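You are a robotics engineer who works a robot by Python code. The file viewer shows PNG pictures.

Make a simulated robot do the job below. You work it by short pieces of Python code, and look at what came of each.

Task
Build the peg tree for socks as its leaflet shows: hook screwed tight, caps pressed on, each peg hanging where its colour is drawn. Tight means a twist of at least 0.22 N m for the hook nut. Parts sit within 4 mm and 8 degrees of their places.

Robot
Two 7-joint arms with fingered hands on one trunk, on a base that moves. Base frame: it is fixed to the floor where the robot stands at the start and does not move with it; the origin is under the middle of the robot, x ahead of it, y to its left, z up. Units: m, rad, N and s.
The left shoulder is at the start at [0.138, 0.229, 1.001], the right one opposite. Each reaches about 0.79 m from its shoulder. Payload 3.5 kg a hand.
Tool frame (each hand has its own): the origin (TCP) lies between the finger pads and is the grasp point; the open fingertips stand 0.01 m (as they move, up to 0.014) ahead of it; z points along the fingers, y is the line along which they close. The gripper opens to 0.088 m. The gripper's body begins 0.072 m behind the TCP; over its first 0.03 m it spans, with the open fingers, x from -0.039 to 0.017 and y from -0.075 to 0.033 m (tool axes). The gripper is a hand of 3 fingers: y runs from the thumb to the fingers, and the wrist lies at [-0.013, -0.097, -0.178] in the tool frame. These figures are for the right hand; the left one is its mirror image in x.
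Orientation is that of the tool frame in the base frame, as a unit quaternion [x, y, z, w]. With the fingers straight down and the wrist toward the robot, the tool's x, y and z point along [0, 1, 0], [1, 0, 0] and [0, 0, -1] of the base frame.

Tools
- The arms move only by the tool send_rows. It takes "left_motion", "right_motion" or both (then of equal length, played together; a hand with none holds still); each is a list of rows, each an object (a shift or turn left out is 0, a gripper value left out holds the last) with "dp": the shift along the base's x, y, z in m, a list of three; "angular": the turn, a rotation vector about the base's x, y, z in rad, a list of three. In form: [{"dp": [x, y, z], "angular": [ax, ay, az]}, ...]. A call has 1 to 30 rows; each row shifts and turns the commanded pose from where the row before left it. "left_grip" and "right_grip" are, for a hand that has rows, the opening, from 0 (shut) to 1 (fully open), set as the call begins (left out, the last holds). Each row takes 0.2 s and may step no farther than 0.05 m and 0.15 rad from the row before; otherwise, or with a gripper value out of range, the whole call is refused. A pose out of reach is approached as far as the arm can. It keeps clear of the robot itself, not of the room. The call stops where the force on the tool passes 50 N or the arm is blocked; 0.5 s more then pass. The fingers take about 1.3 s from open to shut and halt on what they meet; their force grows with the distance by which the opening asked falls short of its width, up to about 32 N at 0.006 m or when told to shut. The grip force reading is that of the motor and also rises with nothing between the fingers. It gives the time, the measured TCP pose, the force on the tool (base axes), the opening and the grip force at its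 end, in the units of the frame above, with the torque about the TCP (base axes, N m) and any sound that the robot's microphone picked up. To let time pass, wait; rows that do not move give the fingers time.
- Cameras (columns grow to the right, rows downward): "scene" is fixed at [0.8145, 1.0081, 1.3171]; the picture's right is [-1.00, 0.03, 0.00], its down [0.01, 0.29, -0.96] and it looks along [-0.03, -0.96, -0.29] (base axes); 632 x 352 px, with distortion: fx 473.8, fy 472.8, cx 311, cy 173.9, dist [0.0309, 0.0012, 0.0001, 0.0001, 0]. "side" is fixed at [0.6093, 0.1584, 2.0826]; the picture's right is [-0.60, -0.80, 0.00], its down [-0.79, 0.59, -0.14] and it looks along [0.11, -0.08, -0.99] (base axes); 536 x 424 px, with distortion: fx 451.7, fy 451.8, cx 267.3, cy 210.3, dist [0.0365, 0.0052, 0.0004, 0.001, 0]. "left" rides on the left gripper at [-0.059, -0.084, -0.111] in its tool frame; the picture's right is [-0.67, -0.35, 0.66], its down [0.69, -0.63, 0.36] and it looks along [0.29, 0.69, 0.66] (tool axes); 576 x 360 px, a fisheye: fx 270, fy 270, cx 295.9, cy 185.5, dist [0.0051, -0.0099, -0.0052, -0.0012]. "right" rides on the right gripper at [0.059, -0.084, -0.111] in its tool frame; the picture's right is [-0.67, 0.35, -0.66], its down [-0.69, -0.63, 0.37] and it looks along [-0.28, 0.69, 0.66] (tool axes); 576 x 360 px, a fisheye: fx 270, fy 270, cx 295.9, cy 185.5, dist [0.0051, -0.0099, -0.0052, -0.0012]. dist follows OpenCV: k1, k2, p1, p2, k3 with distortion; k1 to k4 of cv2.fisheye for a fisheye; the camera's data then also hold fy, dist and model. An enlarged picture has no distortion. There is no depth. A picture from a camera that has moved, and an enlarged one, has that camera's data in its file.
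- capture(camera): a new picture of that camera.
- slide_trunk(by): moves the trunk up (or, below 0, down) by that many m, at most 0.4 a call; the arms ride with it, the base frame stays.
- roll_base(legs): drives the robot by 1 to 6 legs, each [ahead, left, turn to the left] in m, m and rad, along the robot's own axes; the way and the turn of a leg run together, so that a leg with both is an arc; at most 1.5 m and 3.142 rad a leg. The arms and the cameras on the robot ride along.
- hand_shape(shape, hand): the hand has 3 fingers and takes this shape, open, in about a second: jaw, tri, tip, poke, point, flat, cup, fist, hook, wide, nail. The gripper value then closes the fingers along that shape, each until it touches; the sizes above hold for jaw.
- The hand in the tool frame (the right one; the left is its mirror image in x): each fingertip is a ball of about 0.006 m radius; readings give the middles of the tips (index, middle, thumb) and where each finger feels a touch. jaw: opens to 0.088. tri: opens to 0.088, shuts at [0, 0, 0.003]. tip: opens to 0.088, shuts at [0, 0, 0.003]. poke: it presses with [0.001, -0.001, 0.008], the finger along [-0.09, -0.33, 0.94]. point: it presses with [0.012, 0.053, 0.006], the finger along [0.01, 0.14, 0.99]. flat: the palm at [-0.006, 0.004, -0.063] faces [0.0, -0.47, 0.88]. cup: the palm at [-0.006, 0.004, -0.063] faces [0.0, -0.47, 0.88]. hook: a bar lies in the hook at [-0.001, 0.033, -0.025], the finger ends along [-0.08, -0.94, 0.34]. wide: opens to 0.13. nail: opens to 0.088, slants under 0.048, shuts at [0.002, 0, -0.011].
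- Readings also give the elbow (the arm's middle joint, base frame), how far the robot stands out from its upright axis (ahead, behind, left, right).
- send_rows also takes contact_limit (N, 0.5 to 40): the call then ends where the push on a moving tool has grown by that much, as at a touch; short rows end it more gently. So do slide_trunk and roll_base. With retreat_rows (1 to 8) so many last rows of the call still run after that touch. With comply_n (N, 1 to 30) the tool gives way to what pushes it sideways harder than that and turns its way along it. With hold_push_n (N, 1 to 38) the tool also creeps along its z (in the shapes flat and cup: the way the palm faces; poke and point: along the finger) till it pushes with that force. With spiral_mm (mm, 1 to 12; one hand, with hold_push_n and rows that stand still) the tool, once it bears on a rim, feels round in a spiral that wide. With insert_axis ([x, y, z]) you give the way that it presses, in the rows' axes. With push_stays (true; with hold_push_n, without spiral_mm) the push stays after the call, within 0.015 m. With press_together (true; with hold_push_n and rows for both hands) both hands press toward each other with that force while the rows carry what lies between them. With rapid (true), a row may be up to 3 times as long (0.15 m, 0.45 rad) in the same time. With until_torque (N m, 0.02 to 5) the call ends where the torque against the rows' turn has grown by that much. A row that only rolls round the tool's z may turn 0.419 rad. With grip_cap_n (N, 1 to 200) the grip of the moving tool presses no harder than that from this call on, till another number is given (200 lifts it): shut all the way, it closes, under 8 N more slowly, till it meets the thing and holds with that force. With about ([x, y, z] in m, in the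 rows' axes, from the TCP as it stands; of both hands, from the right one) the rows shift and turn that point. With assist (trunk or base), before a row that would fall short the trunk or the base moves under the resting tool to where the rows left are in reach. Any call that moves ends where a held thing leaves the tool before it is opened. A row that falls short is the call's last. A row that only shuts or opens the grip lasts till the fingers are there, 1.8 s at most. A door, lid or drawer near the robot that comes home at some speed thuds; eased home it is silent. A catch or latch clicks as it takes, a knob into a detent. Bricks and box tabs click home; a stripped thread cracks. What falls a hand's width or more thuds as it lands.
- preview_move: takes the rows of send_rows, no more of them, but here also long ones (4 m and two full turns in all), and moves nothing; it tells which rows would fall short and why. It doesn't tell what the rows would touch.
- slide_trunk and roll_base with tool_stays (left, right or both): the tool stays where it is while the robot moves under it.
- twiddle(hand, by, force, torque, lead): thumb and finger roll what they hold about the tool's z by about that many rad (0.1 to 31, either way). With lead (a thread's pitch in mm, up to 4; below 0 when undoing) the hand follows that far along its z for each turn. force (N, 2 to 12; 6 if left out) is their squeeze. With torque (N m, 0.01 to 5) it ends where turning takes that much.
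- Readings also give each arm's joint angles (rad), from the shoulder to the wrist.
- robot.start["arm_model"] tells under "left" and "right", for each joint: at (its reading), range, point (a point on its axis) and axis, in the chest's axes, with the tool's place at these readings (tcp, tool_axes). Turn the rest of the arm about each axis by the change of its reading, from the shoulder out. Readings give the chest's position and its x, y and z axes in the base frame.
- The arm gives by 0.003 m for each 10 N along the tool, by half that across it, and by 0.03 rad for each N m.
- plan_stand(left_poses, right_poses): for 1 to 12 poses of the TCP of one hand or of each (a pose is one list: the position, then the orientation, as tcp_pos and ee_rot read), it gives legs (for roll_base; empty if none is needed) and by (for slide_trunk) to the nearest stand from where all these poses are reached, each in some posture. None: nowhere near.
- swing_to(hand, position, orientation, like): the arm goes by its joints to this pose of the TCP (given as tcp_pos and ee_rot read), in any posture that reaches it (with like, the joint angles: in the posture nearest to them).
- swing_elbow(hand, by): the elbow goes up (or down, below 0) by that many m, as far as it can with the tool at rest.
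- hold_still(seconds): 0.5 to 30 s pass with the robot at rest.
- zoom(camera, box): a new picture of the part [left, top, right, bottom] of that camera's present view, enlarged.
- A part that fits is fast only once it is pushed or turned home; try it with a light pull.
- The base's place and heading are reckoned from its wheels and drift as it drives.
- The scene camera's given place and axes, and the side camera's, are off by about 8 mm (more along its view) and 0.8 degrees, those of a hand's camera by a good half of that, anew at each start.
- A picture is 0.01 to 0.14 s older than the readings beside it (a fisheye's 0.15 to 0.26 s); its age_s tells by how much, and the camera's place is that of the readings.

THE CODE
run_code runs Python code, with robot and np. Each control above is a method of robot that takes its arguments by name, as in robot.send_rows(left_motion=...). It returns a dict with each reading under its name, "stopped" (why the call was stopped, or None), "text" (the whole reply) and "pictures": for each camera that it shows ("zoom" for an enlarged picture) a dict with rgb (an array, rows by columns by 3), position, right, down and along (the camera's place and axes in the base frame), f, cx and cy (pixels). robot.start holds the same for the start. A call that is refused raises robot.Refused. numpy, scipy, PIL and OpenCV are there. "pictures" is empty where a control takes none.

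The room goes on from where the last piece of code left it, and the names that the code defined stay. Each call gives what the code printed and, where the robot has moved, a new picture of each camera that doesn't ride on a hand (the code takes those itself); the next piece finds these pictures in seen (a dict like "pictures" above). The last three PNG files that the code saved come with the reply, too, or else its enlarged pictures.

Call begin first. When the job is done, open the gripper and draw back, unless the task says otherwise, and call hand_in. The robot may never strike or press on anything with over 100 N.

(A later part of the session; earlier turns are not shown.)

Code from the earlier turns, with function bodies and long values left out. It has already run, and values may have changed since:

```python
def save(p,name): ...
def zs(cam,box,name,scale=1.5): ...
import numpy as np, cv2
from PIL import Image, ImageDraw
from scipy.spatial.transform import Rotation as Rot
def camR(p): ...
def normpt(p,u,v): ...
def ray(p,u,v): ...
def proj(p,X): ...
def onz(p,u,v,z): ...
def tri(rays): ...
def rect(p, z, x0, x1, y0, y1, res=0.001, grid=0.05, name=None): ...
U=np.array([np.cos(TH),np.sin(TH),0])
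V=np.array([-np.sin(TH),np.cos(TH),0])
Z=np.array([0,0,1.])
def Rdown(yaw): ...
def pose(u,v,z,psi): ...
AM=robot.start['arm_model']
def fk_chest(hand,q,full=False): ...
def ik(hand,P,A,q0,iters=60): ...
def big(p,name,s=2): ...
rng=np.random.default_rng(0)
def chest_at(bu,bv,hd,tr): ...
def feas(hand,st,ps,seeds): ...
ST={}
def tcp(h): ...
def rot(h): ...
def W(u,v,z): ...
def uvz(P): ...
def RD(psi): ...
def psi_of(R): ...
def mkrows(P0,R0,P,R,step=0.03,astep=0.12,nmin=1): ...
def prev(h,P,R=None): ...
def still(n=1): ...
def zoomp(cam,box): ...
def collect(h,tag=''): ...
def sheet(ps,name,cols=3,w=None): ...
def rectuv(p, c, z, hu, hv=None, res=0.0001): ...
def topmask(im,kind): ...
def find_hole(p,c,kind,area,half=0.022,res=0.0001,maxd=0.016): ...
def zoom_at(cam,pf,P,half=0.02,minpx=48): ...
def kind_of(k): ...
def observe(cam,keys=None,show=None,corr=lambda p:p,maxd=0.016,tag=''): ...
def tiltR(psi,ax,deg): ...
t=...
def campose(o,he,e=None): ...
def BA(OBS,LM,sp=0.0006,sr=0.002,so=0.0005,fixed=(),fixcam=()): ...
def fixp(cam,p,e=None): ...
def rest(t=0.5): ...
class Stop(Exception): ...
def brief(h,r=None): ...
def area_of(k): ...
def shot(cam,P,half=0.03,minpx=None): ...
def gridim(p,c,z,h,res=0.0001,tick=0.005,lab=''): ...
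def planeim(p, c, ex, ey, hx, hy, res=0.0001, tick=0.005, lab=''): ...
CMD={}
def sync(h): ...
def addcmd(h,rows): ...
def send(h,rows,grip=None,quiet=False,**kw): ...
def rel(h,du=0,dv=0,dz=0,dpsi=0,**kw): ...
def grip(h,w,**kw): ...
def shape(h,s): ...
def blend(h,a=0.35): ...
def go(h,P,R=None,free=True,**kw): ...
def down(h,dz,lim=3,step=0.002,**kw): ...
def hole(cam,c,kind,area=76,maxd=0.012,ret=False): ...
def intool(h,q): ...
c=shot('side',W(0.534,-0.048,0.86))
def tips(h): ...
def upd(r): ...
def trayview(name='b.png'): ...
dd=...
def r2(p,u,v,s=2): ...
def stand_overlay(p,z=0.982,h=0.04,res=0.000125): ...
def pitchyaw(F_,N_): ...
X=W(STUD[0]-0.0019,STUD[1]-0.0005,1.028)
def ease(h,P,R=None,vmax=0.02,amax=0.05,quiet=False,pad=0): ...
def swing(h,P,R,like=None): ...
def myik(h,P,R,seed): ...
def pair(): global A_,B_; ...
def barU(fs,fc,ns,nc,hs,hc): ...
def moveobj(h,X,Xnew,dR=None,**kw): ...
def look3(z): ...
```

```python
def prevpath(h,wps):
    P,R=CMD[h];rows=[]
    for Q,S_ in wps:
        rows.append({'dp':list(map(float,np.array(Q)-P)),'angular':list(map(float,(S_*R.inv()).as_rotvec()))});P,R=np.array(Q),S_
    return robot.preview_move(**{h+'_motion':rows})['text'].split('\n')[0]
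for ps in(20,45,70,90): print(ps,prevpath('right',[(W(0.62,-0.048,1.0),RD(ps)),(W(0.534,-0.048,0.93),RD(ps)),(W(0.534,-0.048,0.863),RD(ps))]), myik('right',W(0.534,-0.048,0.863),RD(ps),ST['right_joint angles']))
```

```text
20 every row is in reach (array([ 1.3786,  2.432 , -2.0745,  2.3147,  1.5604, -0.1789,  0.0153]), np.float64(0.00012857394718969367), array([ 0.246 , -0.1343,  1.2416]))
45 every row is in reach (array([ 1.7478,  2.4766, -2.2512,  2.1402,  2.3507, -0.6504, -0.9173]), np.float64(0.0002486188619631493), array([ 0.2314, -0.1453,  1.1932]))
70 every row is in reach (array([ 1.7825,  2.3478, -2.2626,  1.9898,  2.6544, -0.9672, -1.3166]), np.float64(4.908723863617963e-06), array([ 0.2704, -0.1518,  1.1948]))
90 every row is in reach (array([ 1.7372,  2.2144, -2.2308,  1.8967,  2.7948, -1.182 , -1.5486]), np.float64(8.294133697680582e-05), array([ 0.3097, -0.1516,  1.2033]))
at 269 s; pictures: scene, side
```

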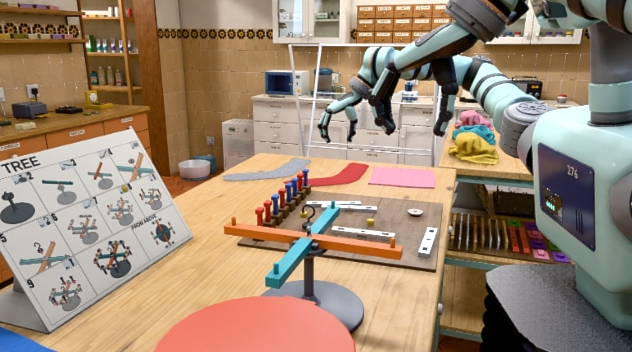

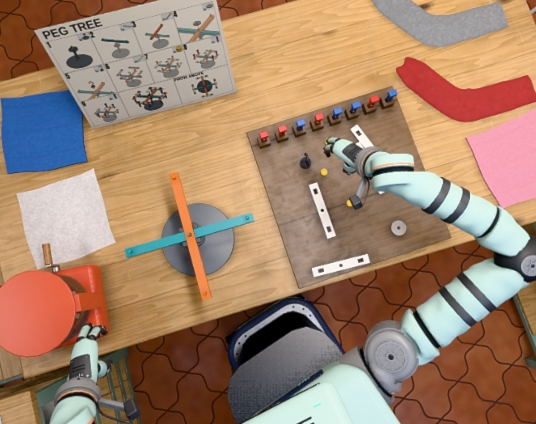

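```python
WS=np.array([0.5342,-0.0472,0.8612])
pS=shot('side',W(*WS));pC=shot('scene',W(*WS))
go('right',W(0.62,-0.048,1.0),RD(45),grip=0.058/0.088);go('right',W(WS[0],WS[1],0.93));go('right',W(WS[0],WS[1],0.885),step=0.015);rest()
pz=shot('right',W(*WS),0.035)
sheet([gridim(pS,WS[:2],WS[2],0.025,0.0001,0.005),gridim(pz,WS[:2],WS[2],0.025,0.0001,0.005),planeim(pC,WS,(-1,0,0),(0,0,1),0.025,0.025,0.0001,0.005)],'a.png',3)
```

```text
right uvz [ 0.6171 -0.0482  0.9982] psi 45.37 tilt 0.16 F [ 0.3 -0.6  0. ] T [-0.01  0.01  0.02] w 0.0602 gf 0.1 stop: None
right uvz [ 0.5355 -0.0492  0.9284] psi 45.12 tilt 0.16 F [0.3 0.3 0.3] T [-0.02 -0.03  0.01] w 0.0602 gf 0.0 stop: None
right uvz [ 0.5342 -0.0477  0.8867] psi 45.21 tilt 0.23 F [-0.5 -0.9 -0.4] T [-0.02 -0.01 -0.01] w 0.0602 gf 0.1 stop: None
at 275 s; pictures: scene, side, a.png
```

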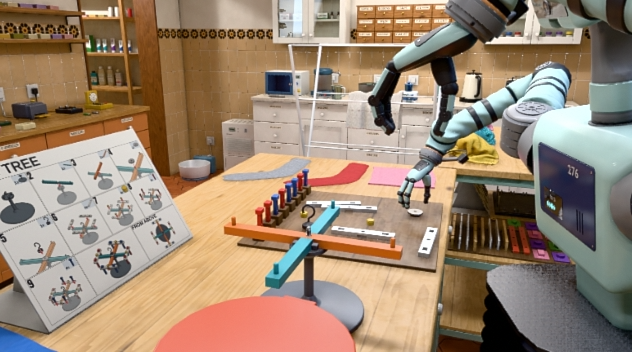

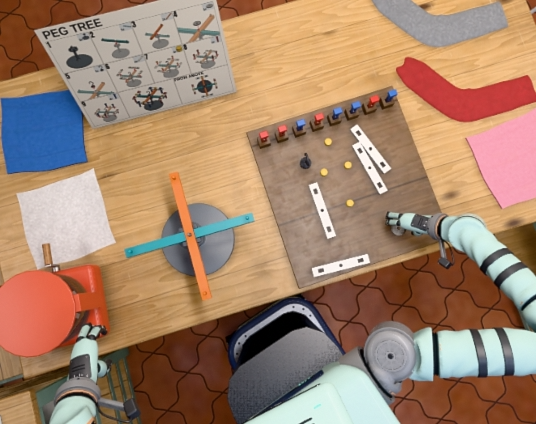

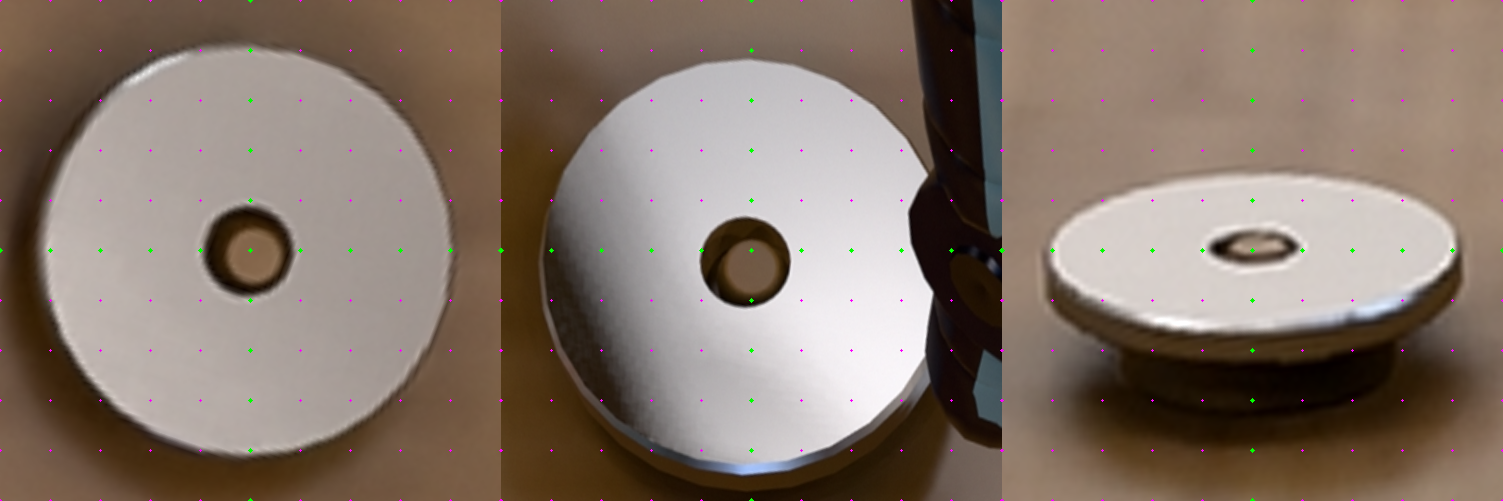

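```python
rel('right',du=-0.001,dv=0.0009,dz=-0.008,step=0.004,quiet=True)
r=down('right',uvz(CMD['right'][0])[2]-0.8628,3,0.002);rest()
assert not r['stopped']
pz=shot('right',W(*WS),0.035);pC=shot('scene',W(*WS))
send('right',still(1),grip=0,grip_cap_n=6);rest();tips('right')
pz2=shot('right',W(*WS),0.035);pC2=shot('scene',W(*WS))
sheet([gridim(pz,WS[:2],WS[2],0.025,0.0001,0.005),planeim(pC,WS,(-1,0,0),(0,0,1),0.04,0.025,0.0001,0.005),gridim(pz2,WS[:2],WS[2],0.025,0.0001,0.005),planeim(pC2,WS,(-1,0,0),(0,0,1),0.04,0.025,0.0001,0.005)],'a.png',2)
```

```text
right uvz [ 0.5343 -0.0462  0.8636] psi 45.21 tilt 0.23 F [-0.3  0.5  0.3] T [ 0.   -0.04  0.01] w 0.0602 gf 0.1 stop: None
right uvz [ 0.534  -0.0459  0.8637] psi 45.21 tilt 0.23 F [-0.2  0.3  0.8] T [-0.01 -0.01 -0.04] w 0.0334 gf 3.9 stop: None
   >> left_mean force: [-0.23, -0.11, -0.01] | right_mean force: [0.25, 0.2, 0.0] | right_touch: [[0.0056, 0.015, 0.0029], [-0.0061, 0.0162, 0.0024], [-0.0005, -0.0232, 0.0029]]
   tips [[0.0081, 0.0189, 0.0037], [-0.0065, 0.0204, 0.0032], [-0.0006, -0.0284, 0.0028]] touch [[0.0067, 0.0152, 0.0027], [-0.006, 0.0155, 0.0024], [-0.0008, -0.0226, 0.0026]] w 0.0331 gf 3.9
at 280 s; pictures: scene, side, a.png
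```

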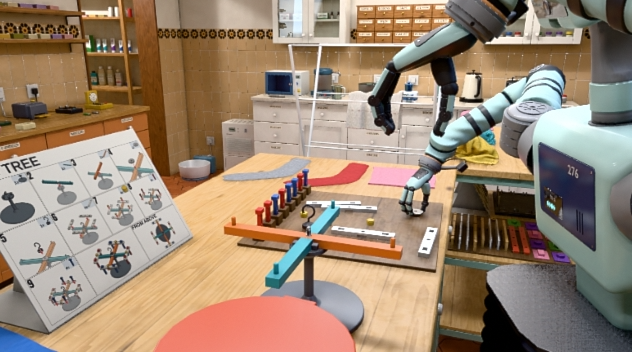

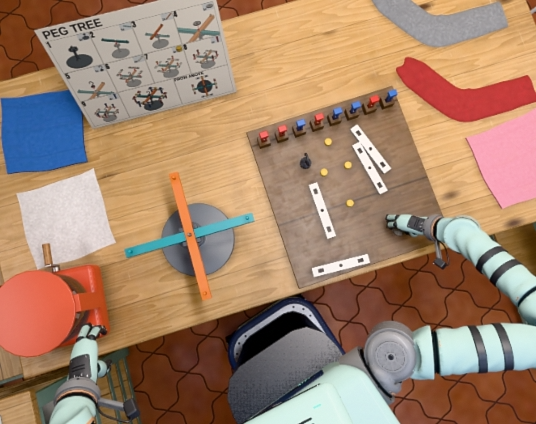

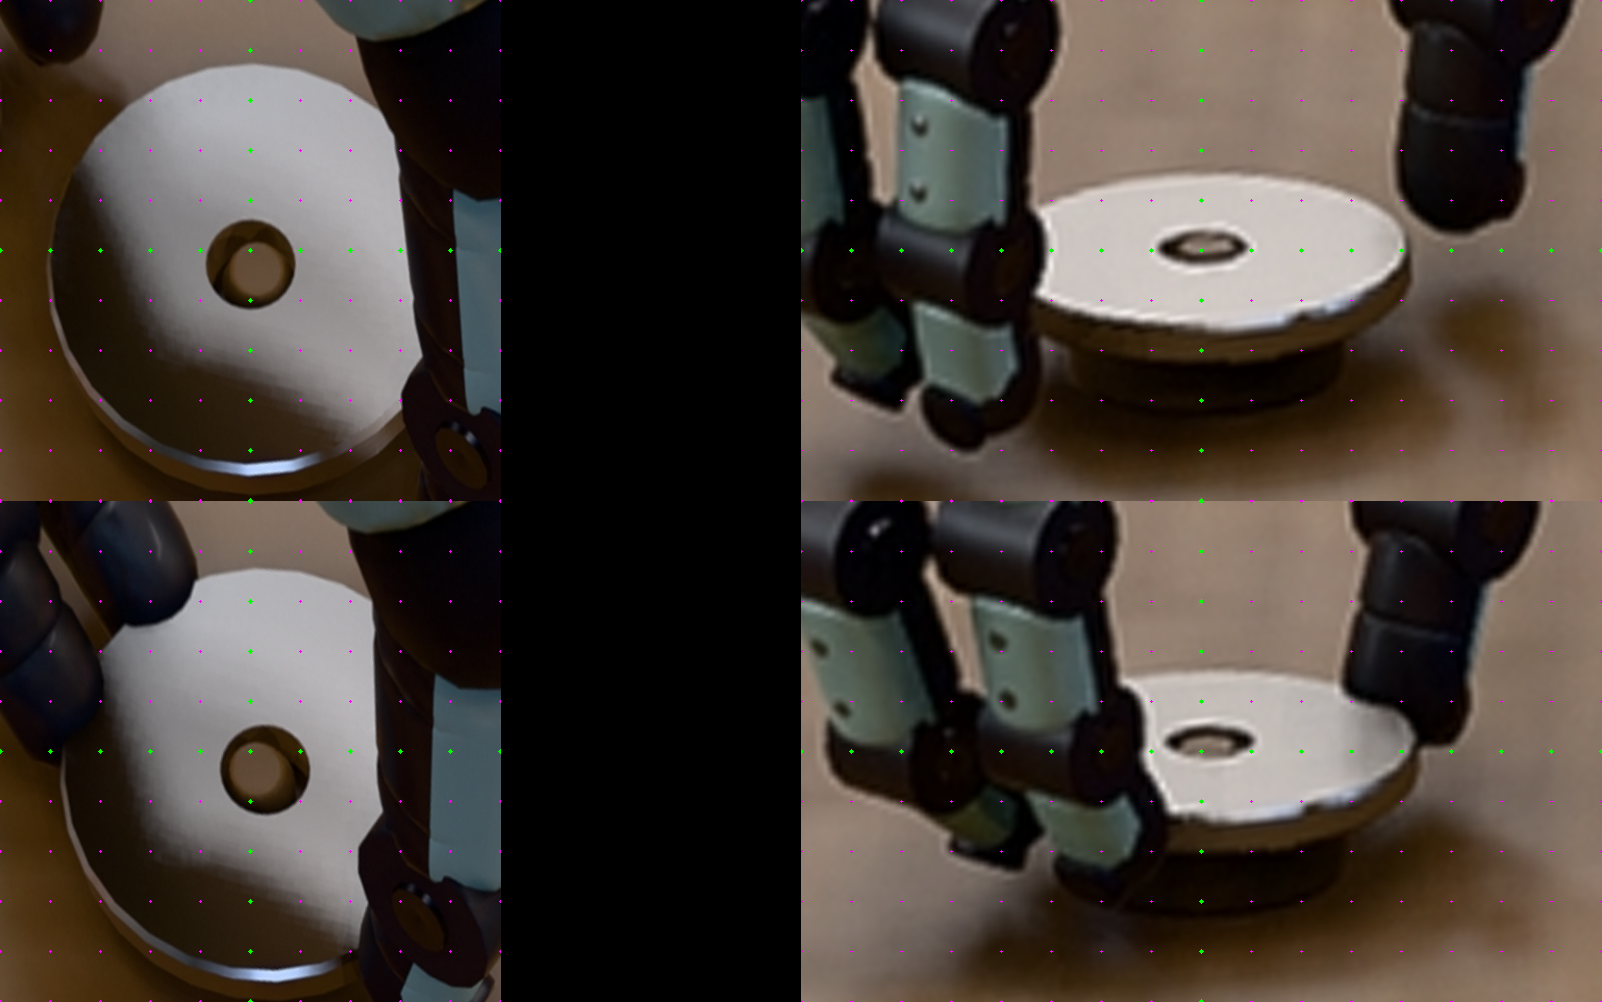

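```python
rel('right',dz=0.008,step=0.002,quiet=True);rel('right',dz=0.022,step=0.006);rest();tips('right')
c=uvz(tcp('right'))+[0,0,-0.002]
pz=shot('right',W(*c),0.035);pC=shot('scene',W(*c));print(c)
sheet([gridim(pz,c[:2],c[2],0.025,0.0001,0.005),planeim(pC,c,(-1,0,0),(0,0,1),0.04,0.025,0.0001,0.005)],'a.png',2)
```

```text
right uvz [ 0.5331 -0.0451  0.8715] psi 45.21 tilt 0.23 F [0.2 0.1 0.5] T [-0.04 -0.03  0.02] w 0.019 gf 6.2 stop: stopped in row 4 (right hand): the held thing left the tool; the commanded pose is now the measured one
   >> stopped in row 4 (right hand): the held thing left the tool; the commanded pose is now the measured one
Traceback (most recent call last):
  File "code67", line 1, in <module>
    rel('right',dz=0.008,step=0.002,quiet=True);rel('right',dz=0.022,step=0.006);rest();tips('right')
    ~~~^^^^^^^^^^^^^^^^^^^^^^^^^^^^^^^^^^^^^^^^
Stop: stopped in row 4 (right hand): the held thing left the tool; the commanded pose is now the measured one
at 282 s; pictures: scene, side
```

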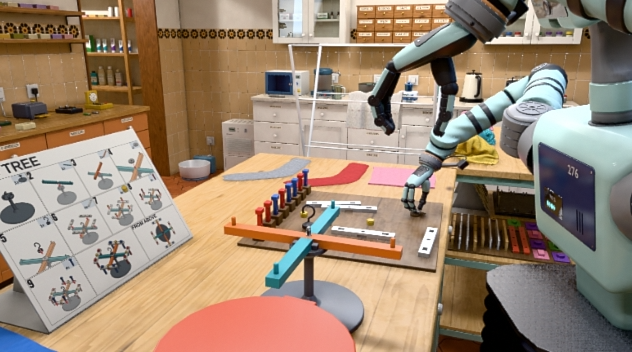

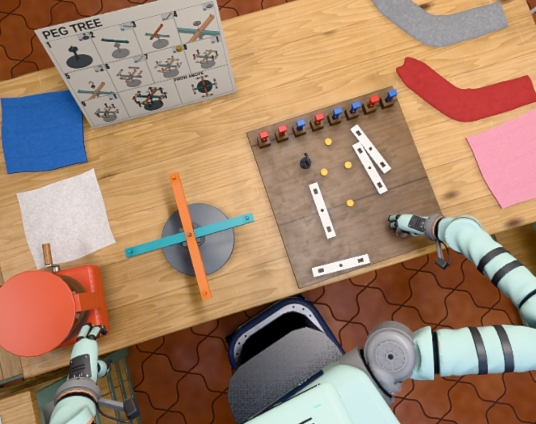

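```python
rest();tips('right');print(ST['text'].split('\n')[-1])
pz=shot('right',W(*WS),0.035);pC=shot('scene',W(*WS))
sheet([gridim(pz,WS[:2],WS[2],0.025,0.0001,0.005),planeim(pC,WS,(-1,0,0),(0,0,1),0.04,0.025,0.0001,0.005)],'a.png',2)
```

```text
tips [[0.0075, 0.003, 0.0039], [-0.0074, 0.0037, 0.0043], [-0.0005, -0.0091, 0.0037]] touch [[0.0054, -0.0012, 0.0072], [-0.0056, 0.0005, 0.0059], [0.0007, -0.011, 0.0105]] w 0.0002 gf 4.9
chest axes: [[0.983, -0.0689, -0.1702], [0.0699, 0.9976, 0.0002], [0.1698, -0.012, 0.9854]]
at 283 s; pictures: scene, side, a.png
```

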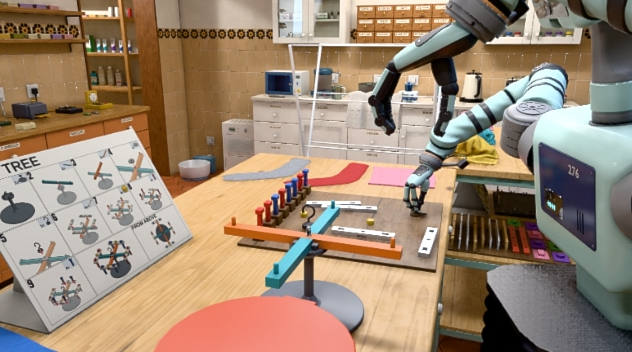

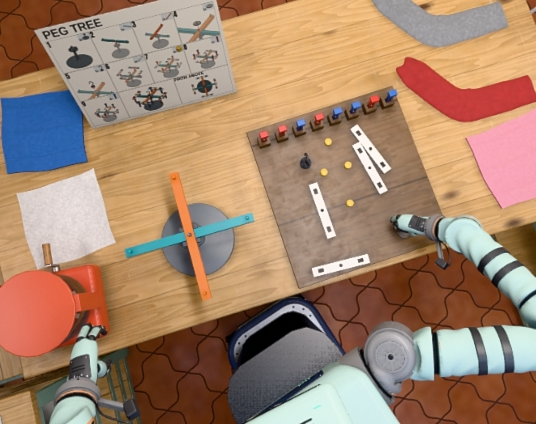

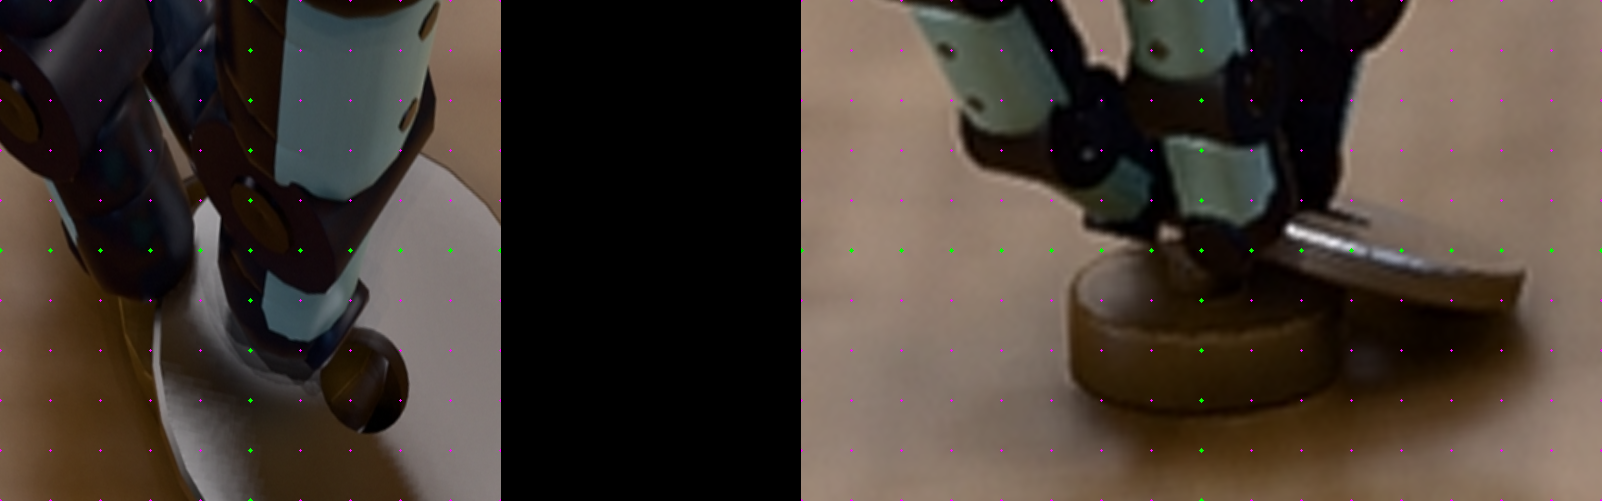

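```python
send('right',still(1),grip=0.006/0.088,quiet=True)
rel('right',dz=0.012,step=0.002,quiet=True);rel('right',dz=0.03,step=0.008,quiet=True);grip('right',0.06);rest()
pz=shot('right',W(*WS),0.045);pC=shot('scene',W(*WS))
sheet([gridim(pz,WS[:2],0.856,0.045,0.00015,0.005),planeim(pC,WS,(-1,0,0),(0,0,1),0.045,0.025,0.0001,0.005)],'a.png',2)
```

```text
right uvz [ 0.5325 -0.0453  0.913 ] psi 45.21 tilt 0.23 F [ 0.2  0.4 -0.8] T [ 0.01  0.   -0.01] w 0.0573 gf 0.0 stop: None
   >> left_mean force: [-0.05, -0.1, 0.2] | right_mean force: [0.22, 0.05, -0.09]
at 289 s; pictures: scene, side, a.png
```

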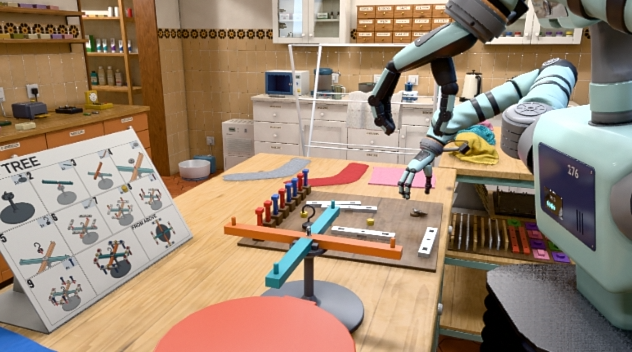

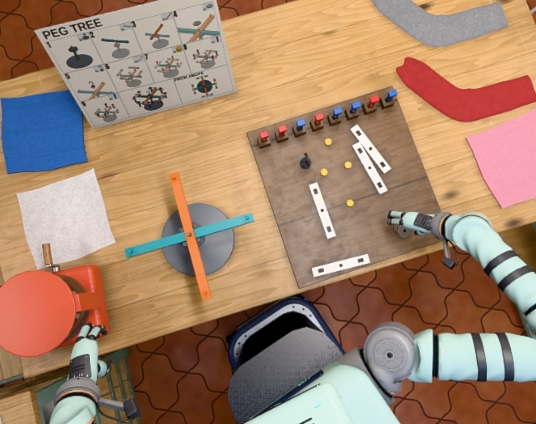

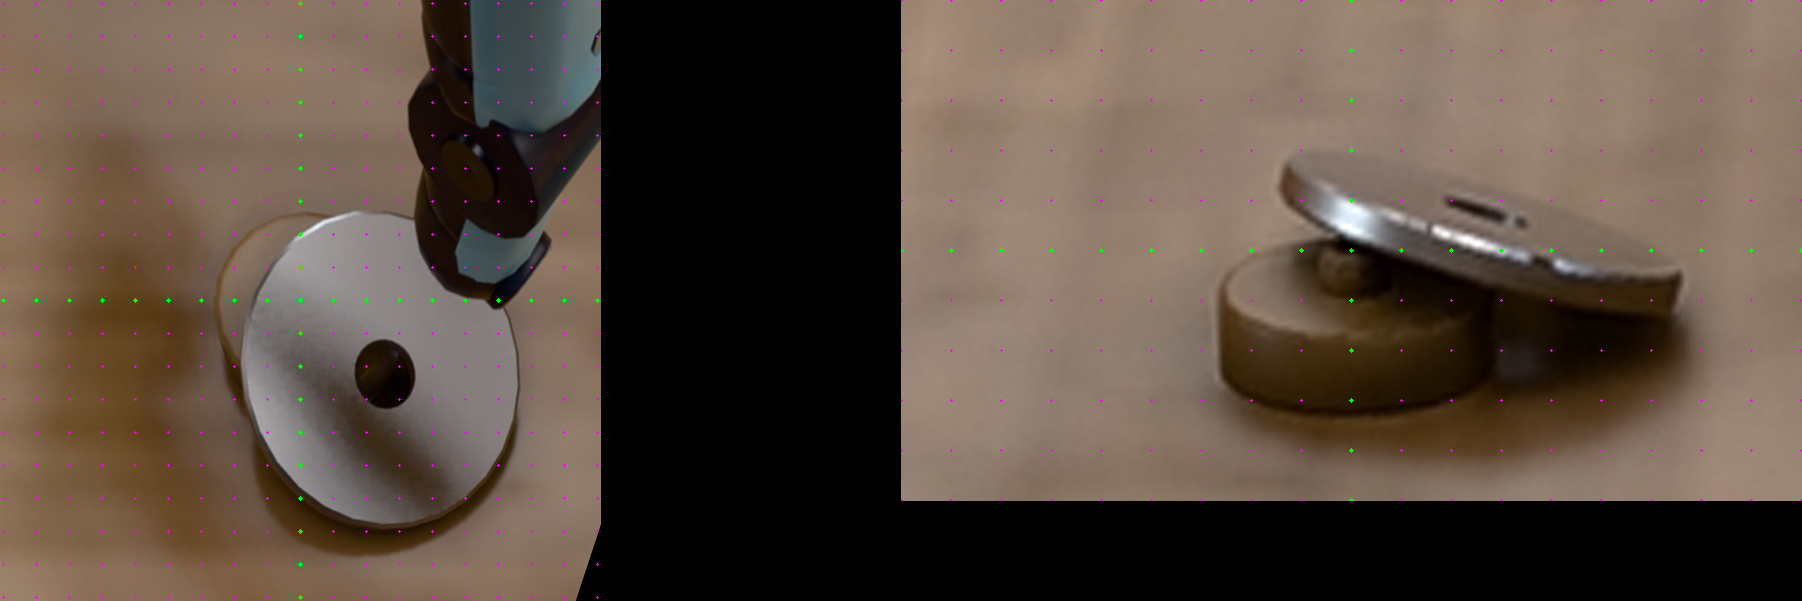

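```python
rel('right',dz=0.06,quiet=True);go('right',W(0.68,-0.10,1.02),RD(0));rest()
pS=shot('side',W(*WS));pC=shot('scene',W(*WS));pz2=pz
def circ(c,n,r,N=72):
    n=np.array(n,float);n/=np.linalg.norm(n);a=np.cross(n,[1,0,0.01]);a/=np.linalg.norm(a);b=np.cross(n,a)
    t=np.linspace(0,2*np.pi,N);Q=np.array(c)+r*(np.outer(np.cos(t),a)+np.outer(np.sin(t),b))
    return Q[:,:1]*U+Q[:,1:2]*V+Q[:,2:]*Z
def draw(p,curves,c,half,size=600,col=(0,255,0)):
    uv=proj(p,W(*c));d=np.linalg.norm(W(*c)-p['position']);dep=(W(*c)-p['position'])@p['along'];s=half/dep*p['f'];k=size/(2*s)
    M=np.array([[k,0,size/2-k*uv[0]],[0,k,size/2-k*uv[1]]])
    im=cv2.warpAffine(np.asarray(p['rgb']).astype(np.uint8),M,(size,size),flags=cv2.INTER_CUBIC)
    for C_ in curves:
        q=np.atleast_2d(proj(p,C_))@M[:,:2].T+M[:,2];cv2.polylines(im,[np.int32(q*16)],False,col,1,cv2.LINE_AA,4)
    return Image.fromarray(im)
X=tri([ray(pz,*proj(pz,W(WS[0]-0.0111,WS[1]-0.0127,0.856))),ray(pC,*proj(pC,W(WS[0]-0.0134,WS[1],WS[2]+0.0038)))]);print(uvz(X[0]),X[1])
wc=uvz(X[0]);dd=(wc-WS)[:2];print(dd,np.degrees(np.arctan2(dd[1],dd[0])));dd/=np.linalg.norm(dd)
t=np.radians(21);wn=np.r_[dd*np.sin(t),np.cos(t)]
cur=[circ(wc,wn,0.021),circ(wc,wn,0.0045)]
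sheet([draw(p,cur,wc,0.03) for p in(pS,pC,pz)],'a.png',3)
```

```text
Traceback (most recent call last):
  File "code70", line 1, in <module>
    rel('right',dz=0.06,quiet=True);go('right',W(0.68,-0.10,1.02),RD(0));rest()
    ~~~^^^^^^^^^^^^^^^^^^^^^^^^^^^^
Stop: right hand would fall short: row 2 (row 2: joint 2, 5 at its end (1 is at the shoulder); short by 0.011 m and 0.035 rad; another posture of the arm reaches the last pose; with assist the robot looks for a place from which the rows are in reach)
right fingertips at the last pose, as now bent (base frame): [[0.521, -0.188, 0.97], [0.526, -0.201, 0.97], [0.46, -0.227, 0.971]]
at 289 s; pictures: scene, side
```

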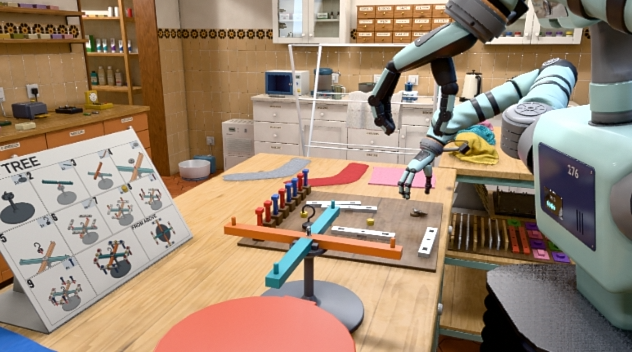

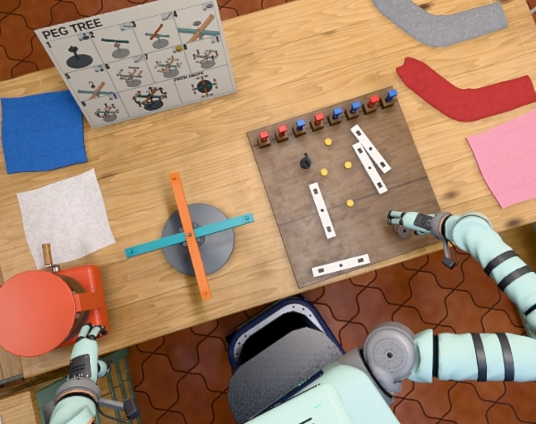

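```python
go('right',W(0.66,-0.048,0.98),RD(30),quiet=True);go('right',W(0.74,-0.12,1.04),RD(0));rest()
pS=shot('side',W(*WS));pC=shot('scene',W(*WS))
def circ(c,n,r,N=72):
    n=np.array(n,float);n/=np.linalg.norm(n);a=np.cross(n,[1,0,0.01]);a/=np.linalg.norm(a);b=np.cross(n,a)
    t=np.linspace(0,2*np.pi,N);Q=np.array(c)+r*(np.outer(np.cos(t),a)+np.outer(np.sin(t),b))
    return Q[:,:1]*U+Q[:,1:2]*V+Q[:,2:]*Z
def draw(p,curves,c,half,size=600,col=(0,255,0)):
    uv=proj(p,W(*c));dep=(W(*c)-p['position'])@p['along'];s=half/dep*p['f'];k=size/(2*s)
    M=np.array([[k,0,size/2-k*uv[0]],[0,k,size/2-k*uv[1]]])
    im=cv2.warpAffine(np.asarray(p['rgb']).astype(np.uint8),M,(size,size),flags=cv2.INTER_CUBIC)
    for C_ in curves:
        q=np.atleast_2d(proj(p,C_))@M[:,:2].T+M[:,2];cv2.polylines(im,[np.int32(q*16)],False,col,1,cv2.LINE_AA,4)
    return Image.fromarray(im)
X=tri([ray(pz,*proj(pz,W(WS[0]-0.0111,WS[1]-0.0127,0.856))),ray(pC,*proj(pC,W(WS[0]-0.0134,WS[1],WS[2]+0.0038)))]);print(uvz(X[0]),X[1])
wc=uvz(X[0]);dd=(wc-WS)[:2];print(dd,np.degrees(np.arctan2(dd[1],dd[0])));dd/=np.linalg.norm(dd)
t=np.radians(21);wn=np.r_[dd*np.sin(t),np.cos(t)]
cur=[circ(wc,wn,0.021),circ(wc,wn,0.0045)]
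sheet([draw(p,cur,wc,0.03) for p in(pS,pC,pz)],'a.png',3)
```

```text
right uvz [ 0.7404 -0.1211  1.0397] psi 0.07 tilt 0.23 F [-0.3 -0.9 -0.6] T [-0.   -0.02  0.02] w 0.0573 gf 0.0 stop: None
[ 0.5211 -0.0601  0.8602] [0.00034980542170546023, 0.00034980542170565555]
[-0.0131 -0.0129] -135.47589671403108
at 292 s; pictures: scene, side, a.png
```

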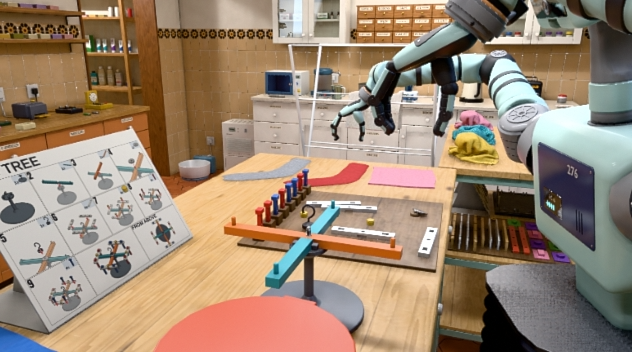

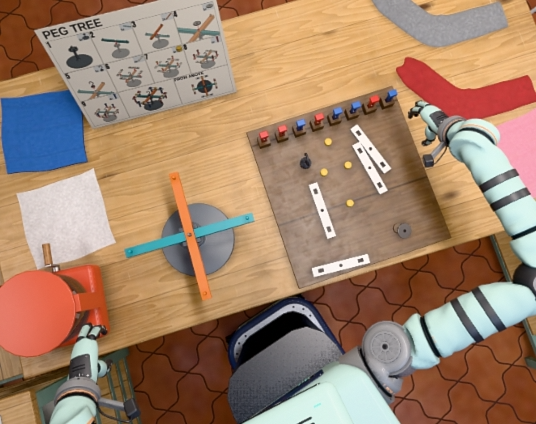

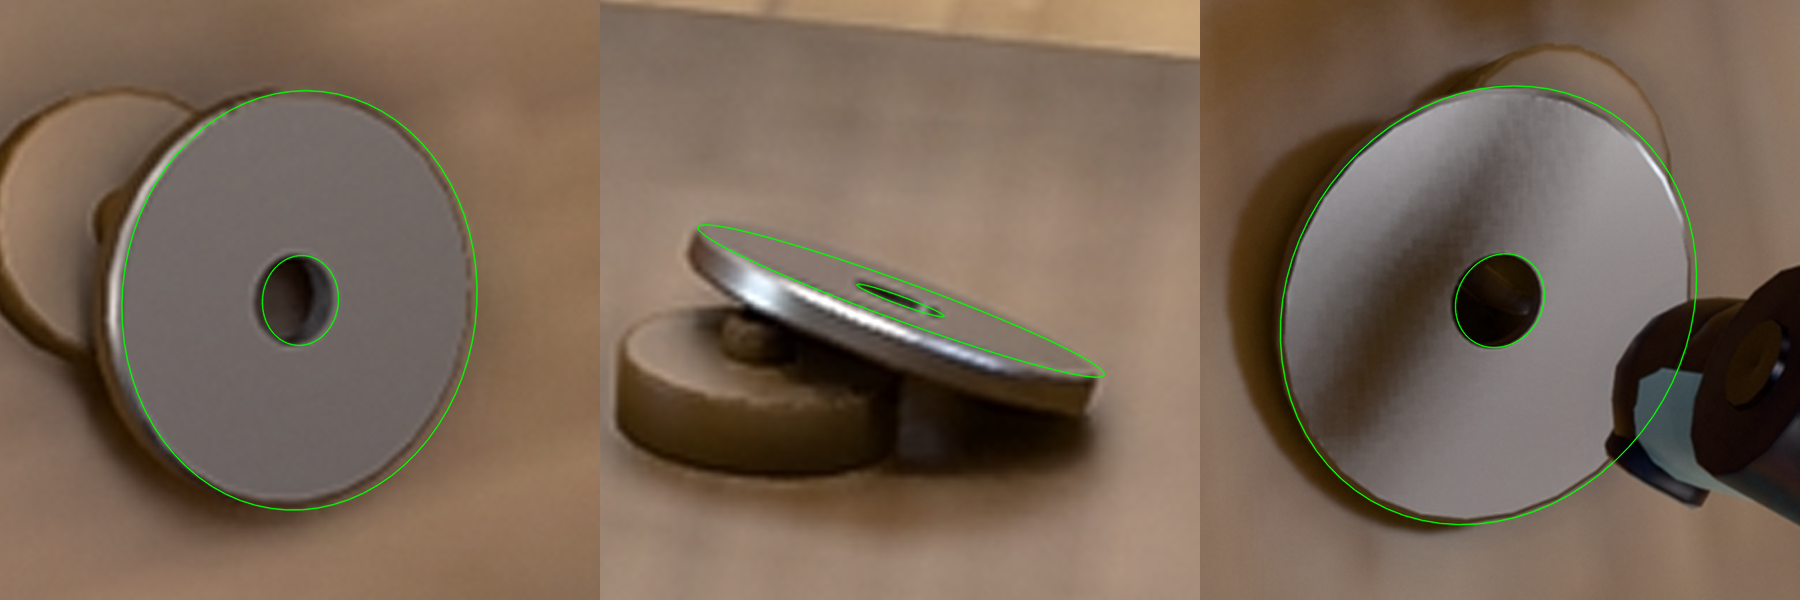

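```python
wc=np.array([0.5215,-0.0597,0.8603]);wm=wc-0.002*wn
def Rzy(zdir,ydir):
    z=W(*zdir);z/=np.linalg.norm(z);y=W(*ydir);y-=z*(y@z);y/=np.linalg.norm(y);return Rot.from_matrix(np.array([np.cross(y,z),y,z]).T)
def allik(h,P,R,n=40):
    lo,hi=np.array(AM[h]['range']).T;out=[]
    for i in range(n):
        s=np.r_[rng.uniform([0.5,0.5,-2.2,1],[2.2,2.2,-0.6,2.2]),rng.uniform(-2.5,2.5,3)]
        q,e,el=myik(h,P,R,s)
        if e<5e-4: out.append((min(np.min(q-lo),np.min(hi-q)),q,el))
    out.sort(key=lambda t:-t[0]);return out
for ps in(-45.5,134.5):
  for k in(1,0.5,0):
    R=Rzy(-(wn*k+np.array([0,0,1-k])),(np.cos(np.radians(ps)),np.sin(np.radians(ps)),0))
    o=allik('right',W(*wm),R,16);print(ps,k,len(o))
    for m,q,el in o[:3]: print('    ',round(m,2),np.round(q,2),np.round(el,2))
```

```text
-45.5 1 0
-45.5 0.5 0
-45.5 0 0
134.5 1 7
     0.47 [ 0.98  2.1  -1.67  1.83 -0.8   1.36 -0.18] [ 0.35 -0.14  1.23]
     0.46 [ 1.11  2.1  -1.79  1.82 -0.84  1.37 -0.16] [ 0.35 -0.14  1.23]
     0.46 [ 1.16  2.1  -1.83  1.82 -0.85  1.37 -0.15] [ 0.35 -0.14  1.23]
134.5 0.5 11
     0.5 [ 1.01  2.06 -1.62  1.84 -1.    1.42  0.08] [ 0.36 -0.14  1.23]
     0.5 [ 0.77  2.06 -1.41  1.84 -0.94  1.4   0.06] [ 0.37 -0.14  1.23]
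     0.5 [ 0.75  2.06 -1.39  1.84 -0.93  1.4   0.05] [ 0.37 -0.14  1.23]
134.5 0 14
     0.56 [ 1.16  2.   -1.68  1.83 -1.2   1.54  0.29] [ 0.38 -0.14  1.22]
     0.56 [ 1.49  2.01 -2.    1.83 -1.25  1.56  0.3 ] [ 0.37 -0.14  1.21]
     0.56 [ 0.56  2.01 -1.12  1.82 -1.1   1.5   0.26] [ 0.38 -0.14  1.22]
at 292 s; pictures: none, as the robot has not moved
```

```python
RW=Rzy(-wn,(np.cos(np.radians(134.5)),np.sin(np.radians(134.5)),0))
P=W(0.60,-0.06,1.06);q,e,el=myik('right',P,RD(134.5),[1.1,2.1,-1.7,1.8,-1.0,1.6,0.1]);print(q,e,el)
print('at stand',myik('right',W(0.679,0.4785,1.0),RD(133),q),myik('right',W(0.679,0.4785,1.05),RD(133),q))
go('right',W(0.72,-0.08,1.10),RD(20),quiet=True)
swing('right',P,RD(134.5),q)
shape('right','tip');grip('right',0.056)
hov=W(*wm)+W(*wn)*0.03
print(prevpath('right',[(hov+W(0,0,0.05),RW),(hov,RW),(W(*wm),RW),(hov,RW),(W(0.60,0.1,1.06),RD(134)),(W(0.679,0.4785,1.05),RD(133)),(W(0.679,0.4785,0.99),RD(133))]))
go('right',hov+W(0,0,0.05),RW);go('right',hov,RW,step=0.015);rest();tips('right')
pz=shot('right',W(*wc),0.04);pC=shot('scene',W(*wc))
cur=[circ(wc,wn,0.021),circ(wc,wn,0.0045)]
sheet([draw(p,cur,wc,0.04) for p in(pC,pz)],'a.png',3)
```

```text
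[ 1.2315  1.9647 -1.1     1.4976 -1.6917  2.5303  0.0343] 0.00025036349461571755 [ 0.3901 -0.1329  1.2259]
at stand (array([ 1.698 ,  0.5899, -1.1785,  1.1059, -1.5069,  1.7285,  1.398 ]), np.float64(4.2013803979589506e-05), array([0.6036, 0.1733, 1.1487])) (array([ 1.7784,  0.5922, -1.1453,  1.0581, -1.5223,  1.836 ,  1.3809]), np.float64(5.097414095726224e-05), array([0.6008, 0.1794, 1.1742]))
right uvz [ 0.5999 -0.0609  1.0602] psi 134.43 tilt 0.34 F [-0.1 -0.  -0.4] T [-0.    0.01  0.  ] w 0.0573 gf 0.0 stop: None
   q [1.061, 1.986, -0.946, 1.503, -1.653, 2.508, 0.031] elbow [ 0.3854 -0.1293  1.2319]
right uvz [ 0.5998 -0.0608  1.0602] psi 134.43 tilt 0.34 F [ 0.3  0.4 -0.2] T [0.   0.   0.04] w 0.0551 gf 0.1 stop: None
   >> left_mean force: [-0.06, -0.06, -0.01] | right_mean force: [0.23, 0.06, 0.19]
every row is in reach
right uvz [ 0.5116 -0.0673  0.9362] psi 134.48 tilt 21.02 F [-0.1 -0.3 -0.7] T [-0.01 -0.01  0.02] w 0.0556 gf 0.1 stop: None
right uvz [ 0.5143 -0.0663  0.8866] psi 134.30 tilt 20.97 F [0.7 0.2 0.2] T [0.01 0.   0.05] w 0.0556 gf 0.1 stop: None
   tips [[-0.0007, 0.034, 0.0027], [-0.0077, -0.0025, -0.0401], [0.0008, -0.0353, 0.0023]] touch None w 0.0556 gf 0.1
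at 302 s; pictures: scene, side, a.png
```

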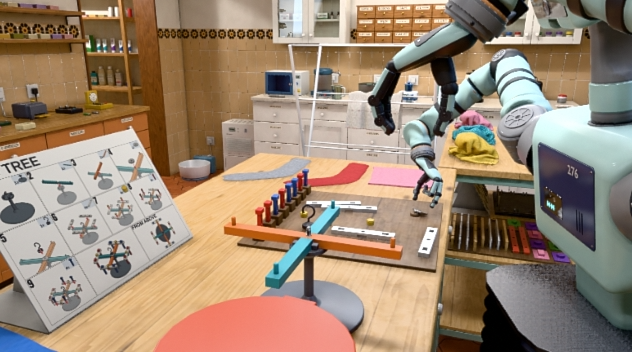

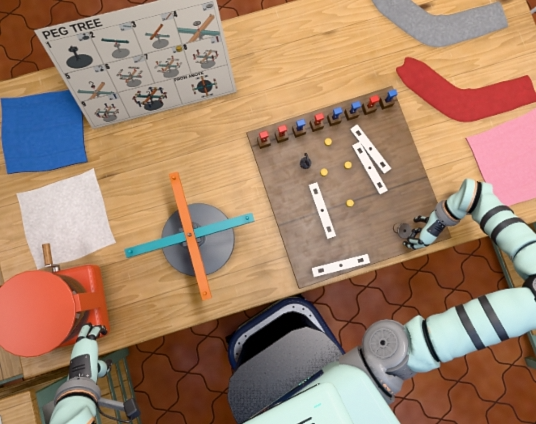

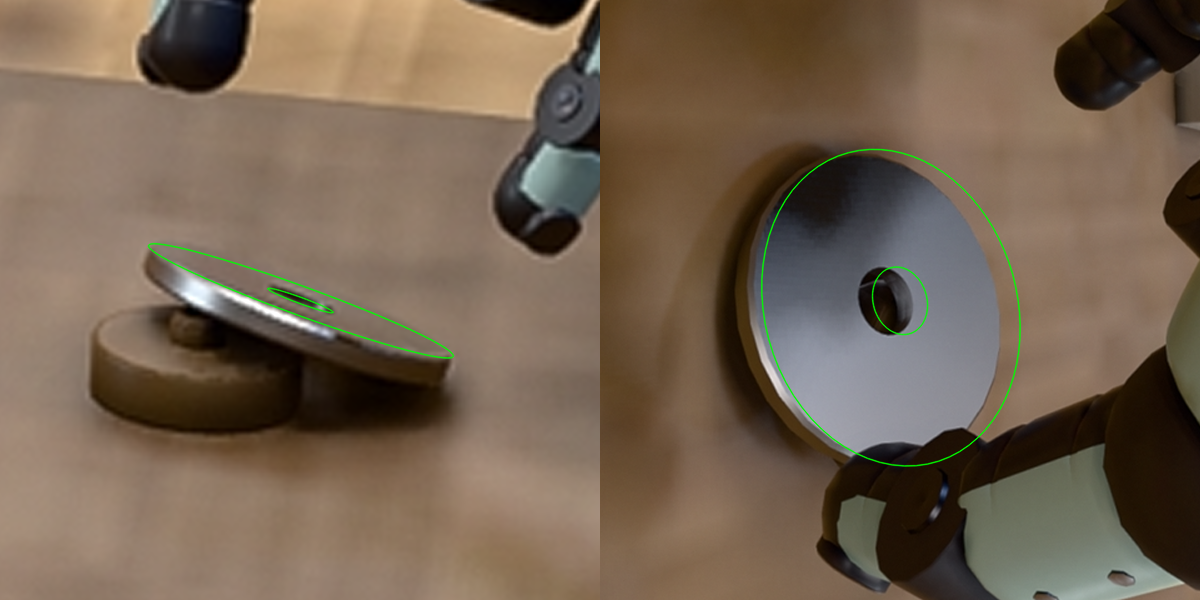

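```python
def relT(h,dx=0,dy=0,dz=0,**kw): return go(h,CMD[h][0]+CMD[h][1].apply([dx,dy,dz]),**kw)
def pushT(h,d,lim=2.5,step=0.001,**kw):
    n=min(30,int(np.ceil(d/step)));v=CMD[h][1].apply([0,0,d/n]);return send(h,[{'dp':list(map(float,v))}]*n,contact_limit=lim,**kw)
def tool_overlay(h,p,zs,r=None,half=0.03):
    # circles round the tool axis at tool z=zs
    n=uvz(rot(h).apply([0,0,1]));cs=[]
    for z_,r_ in zs: cs.append(circ(uvz(tcp(h)+rot(h).apply([0,0,z_])),n,r_))
    return draw(p,cs,uvz(tcp(h)),half)
def toolplane(h,p,z,half=0.03,res=0.0001,tick=0.005):
    R=rot(h);return planeim(p,uvz(tcp(h)+R.apply([0,0,z])),uvz(R.apply([-1,0,0])),uvz(R.apply([0,1,0])),half,half,res,tick,'up=+y left=+x z=%.4f'%z)
relT('right',dx=0.0012,dz=0.015,step=0.005,quiet=True)
pushT('right',0.019,2.0,0.001);rest();tips('right')
pz=shot('right',W(*wc),0.04);pC=shot('scene',W(*wc))
zt=rot('right').inv().apply(W(*wc)-tcp('right'));print(zt)
sheet([draw(pC,cur,wc,0.04),toolplane('right',pz,zt[2])],'a.png',3)
```

```text
right uvz [ 0.5216 -0.0596  0.8587] psi 134.55 tilt 20.87 F [ 0.3 -0.1  0.1] T [-0.01  0.01  0.  ] w 0.0558 gf 0.2 stop: stopped in row 17 (right hand): the force on the tool changed by as much as was asked; the commanded pose now lies on the row's line, as far along as the tool got
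   >> stopped in row 17 (right hand): the force on the tool changed by as much as was asked; the commanded pose now lies on the row's line, as far along as the tool got
   tips [[-0.0007, 0.034, 0.0027], [-0.0077, -0.0025, -0.0401], [0.0008, -0.0353, 0.0023]] touch None w 0.0558 gf 0.1
[-0.0005 -0.     -0.0014]
at 308 s; pictures: scene, side, a.png
```

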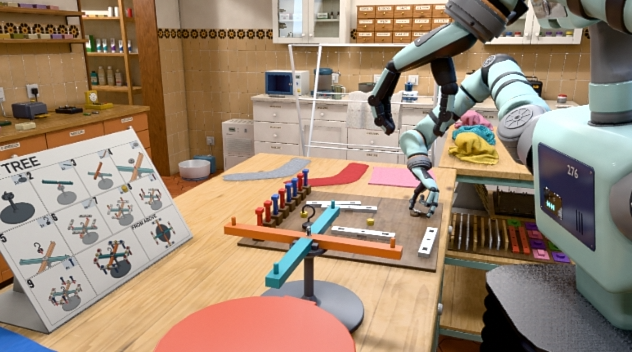

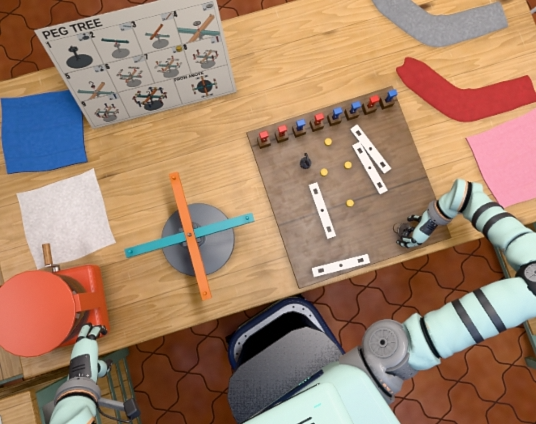

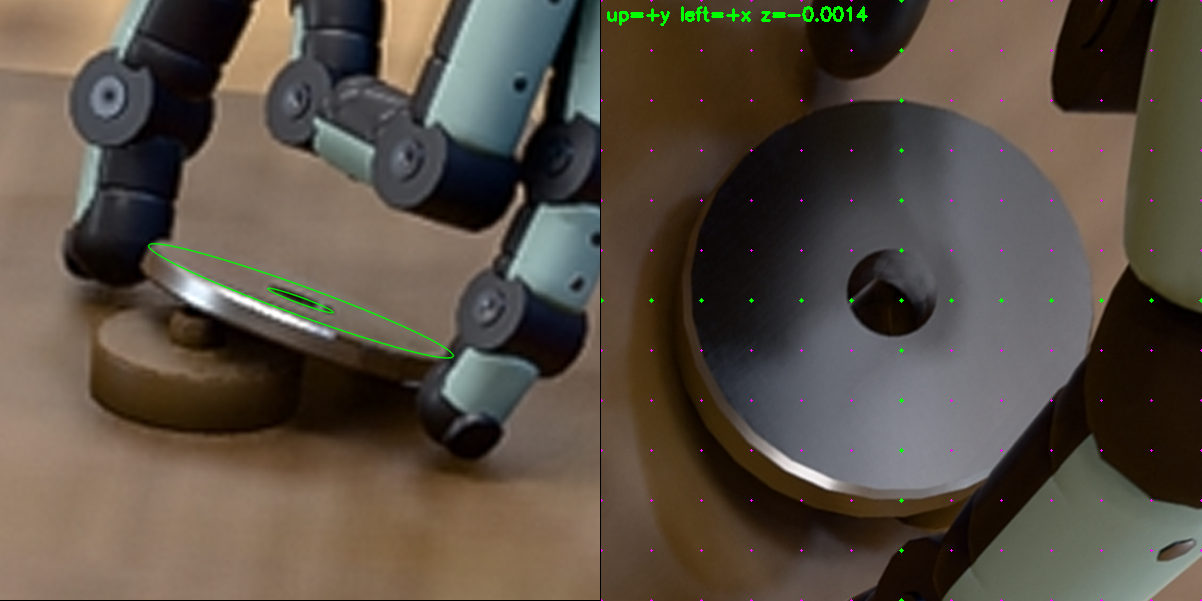

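```python
relT('right',dx=0.001,dy=0.0004,dz=-0.0011,pad=2)
send('right',still(1),grip=0,grip_cap_n=5);rest(1);tips('right')
pz=shot('right',W(*wc),0.04);pC=shot('scene',W(*wc))
zt=rot('right').inv().apply(W(*wc)-tcp('right'));print(zt)
sheet([draw(pC,cur,wc,0.04),toolplane('right',pz,zt[2])],'a.png',3)
```

```text
right uvz [ 0.5195 -0.0596  0.859 ] psi 134.55 tilt 20.87 F [-0.8  0.1 -0.1] T [-0.   -0.03 -0.01] w 0.0558 gf 0.1 stop: None
   >> left_mean force: [-0.09, -0.14, -0.15] | right_mean force: [0.04, -0.29, -0.03]
right uvz [ 0.5196 -0.0598  0.859 ] psi 134.55 tilt 20.87 F [-0.7 -0.1  0.4] T [-0.   -0.03 -0.01] w 0.0373 gf 2.2 stop: None
   >> left_mean force: [-0.1, -0.1, 0.25] | right_mean force: [-0.15, -0.08, -0.01] | right_touch: [[-0.0008, 0.0202, 0.0032], -, [-0.0014, -0.0213, 0.0012]]
   tips [[-0.0003, 0.0232, 0.003], [-0.0082, -0.0017, -0.0456], [0.0007, -0.0269, 0.003]] touch [[-0.0018, 0.0203, 0.0032], None, [-0.0005, -0.0223, 0.0028]] w 0.0377 gf 3.4
[-0.0017 -0.0013 -0.0007]
at 311 s; pictures: scene, side, a.png
```

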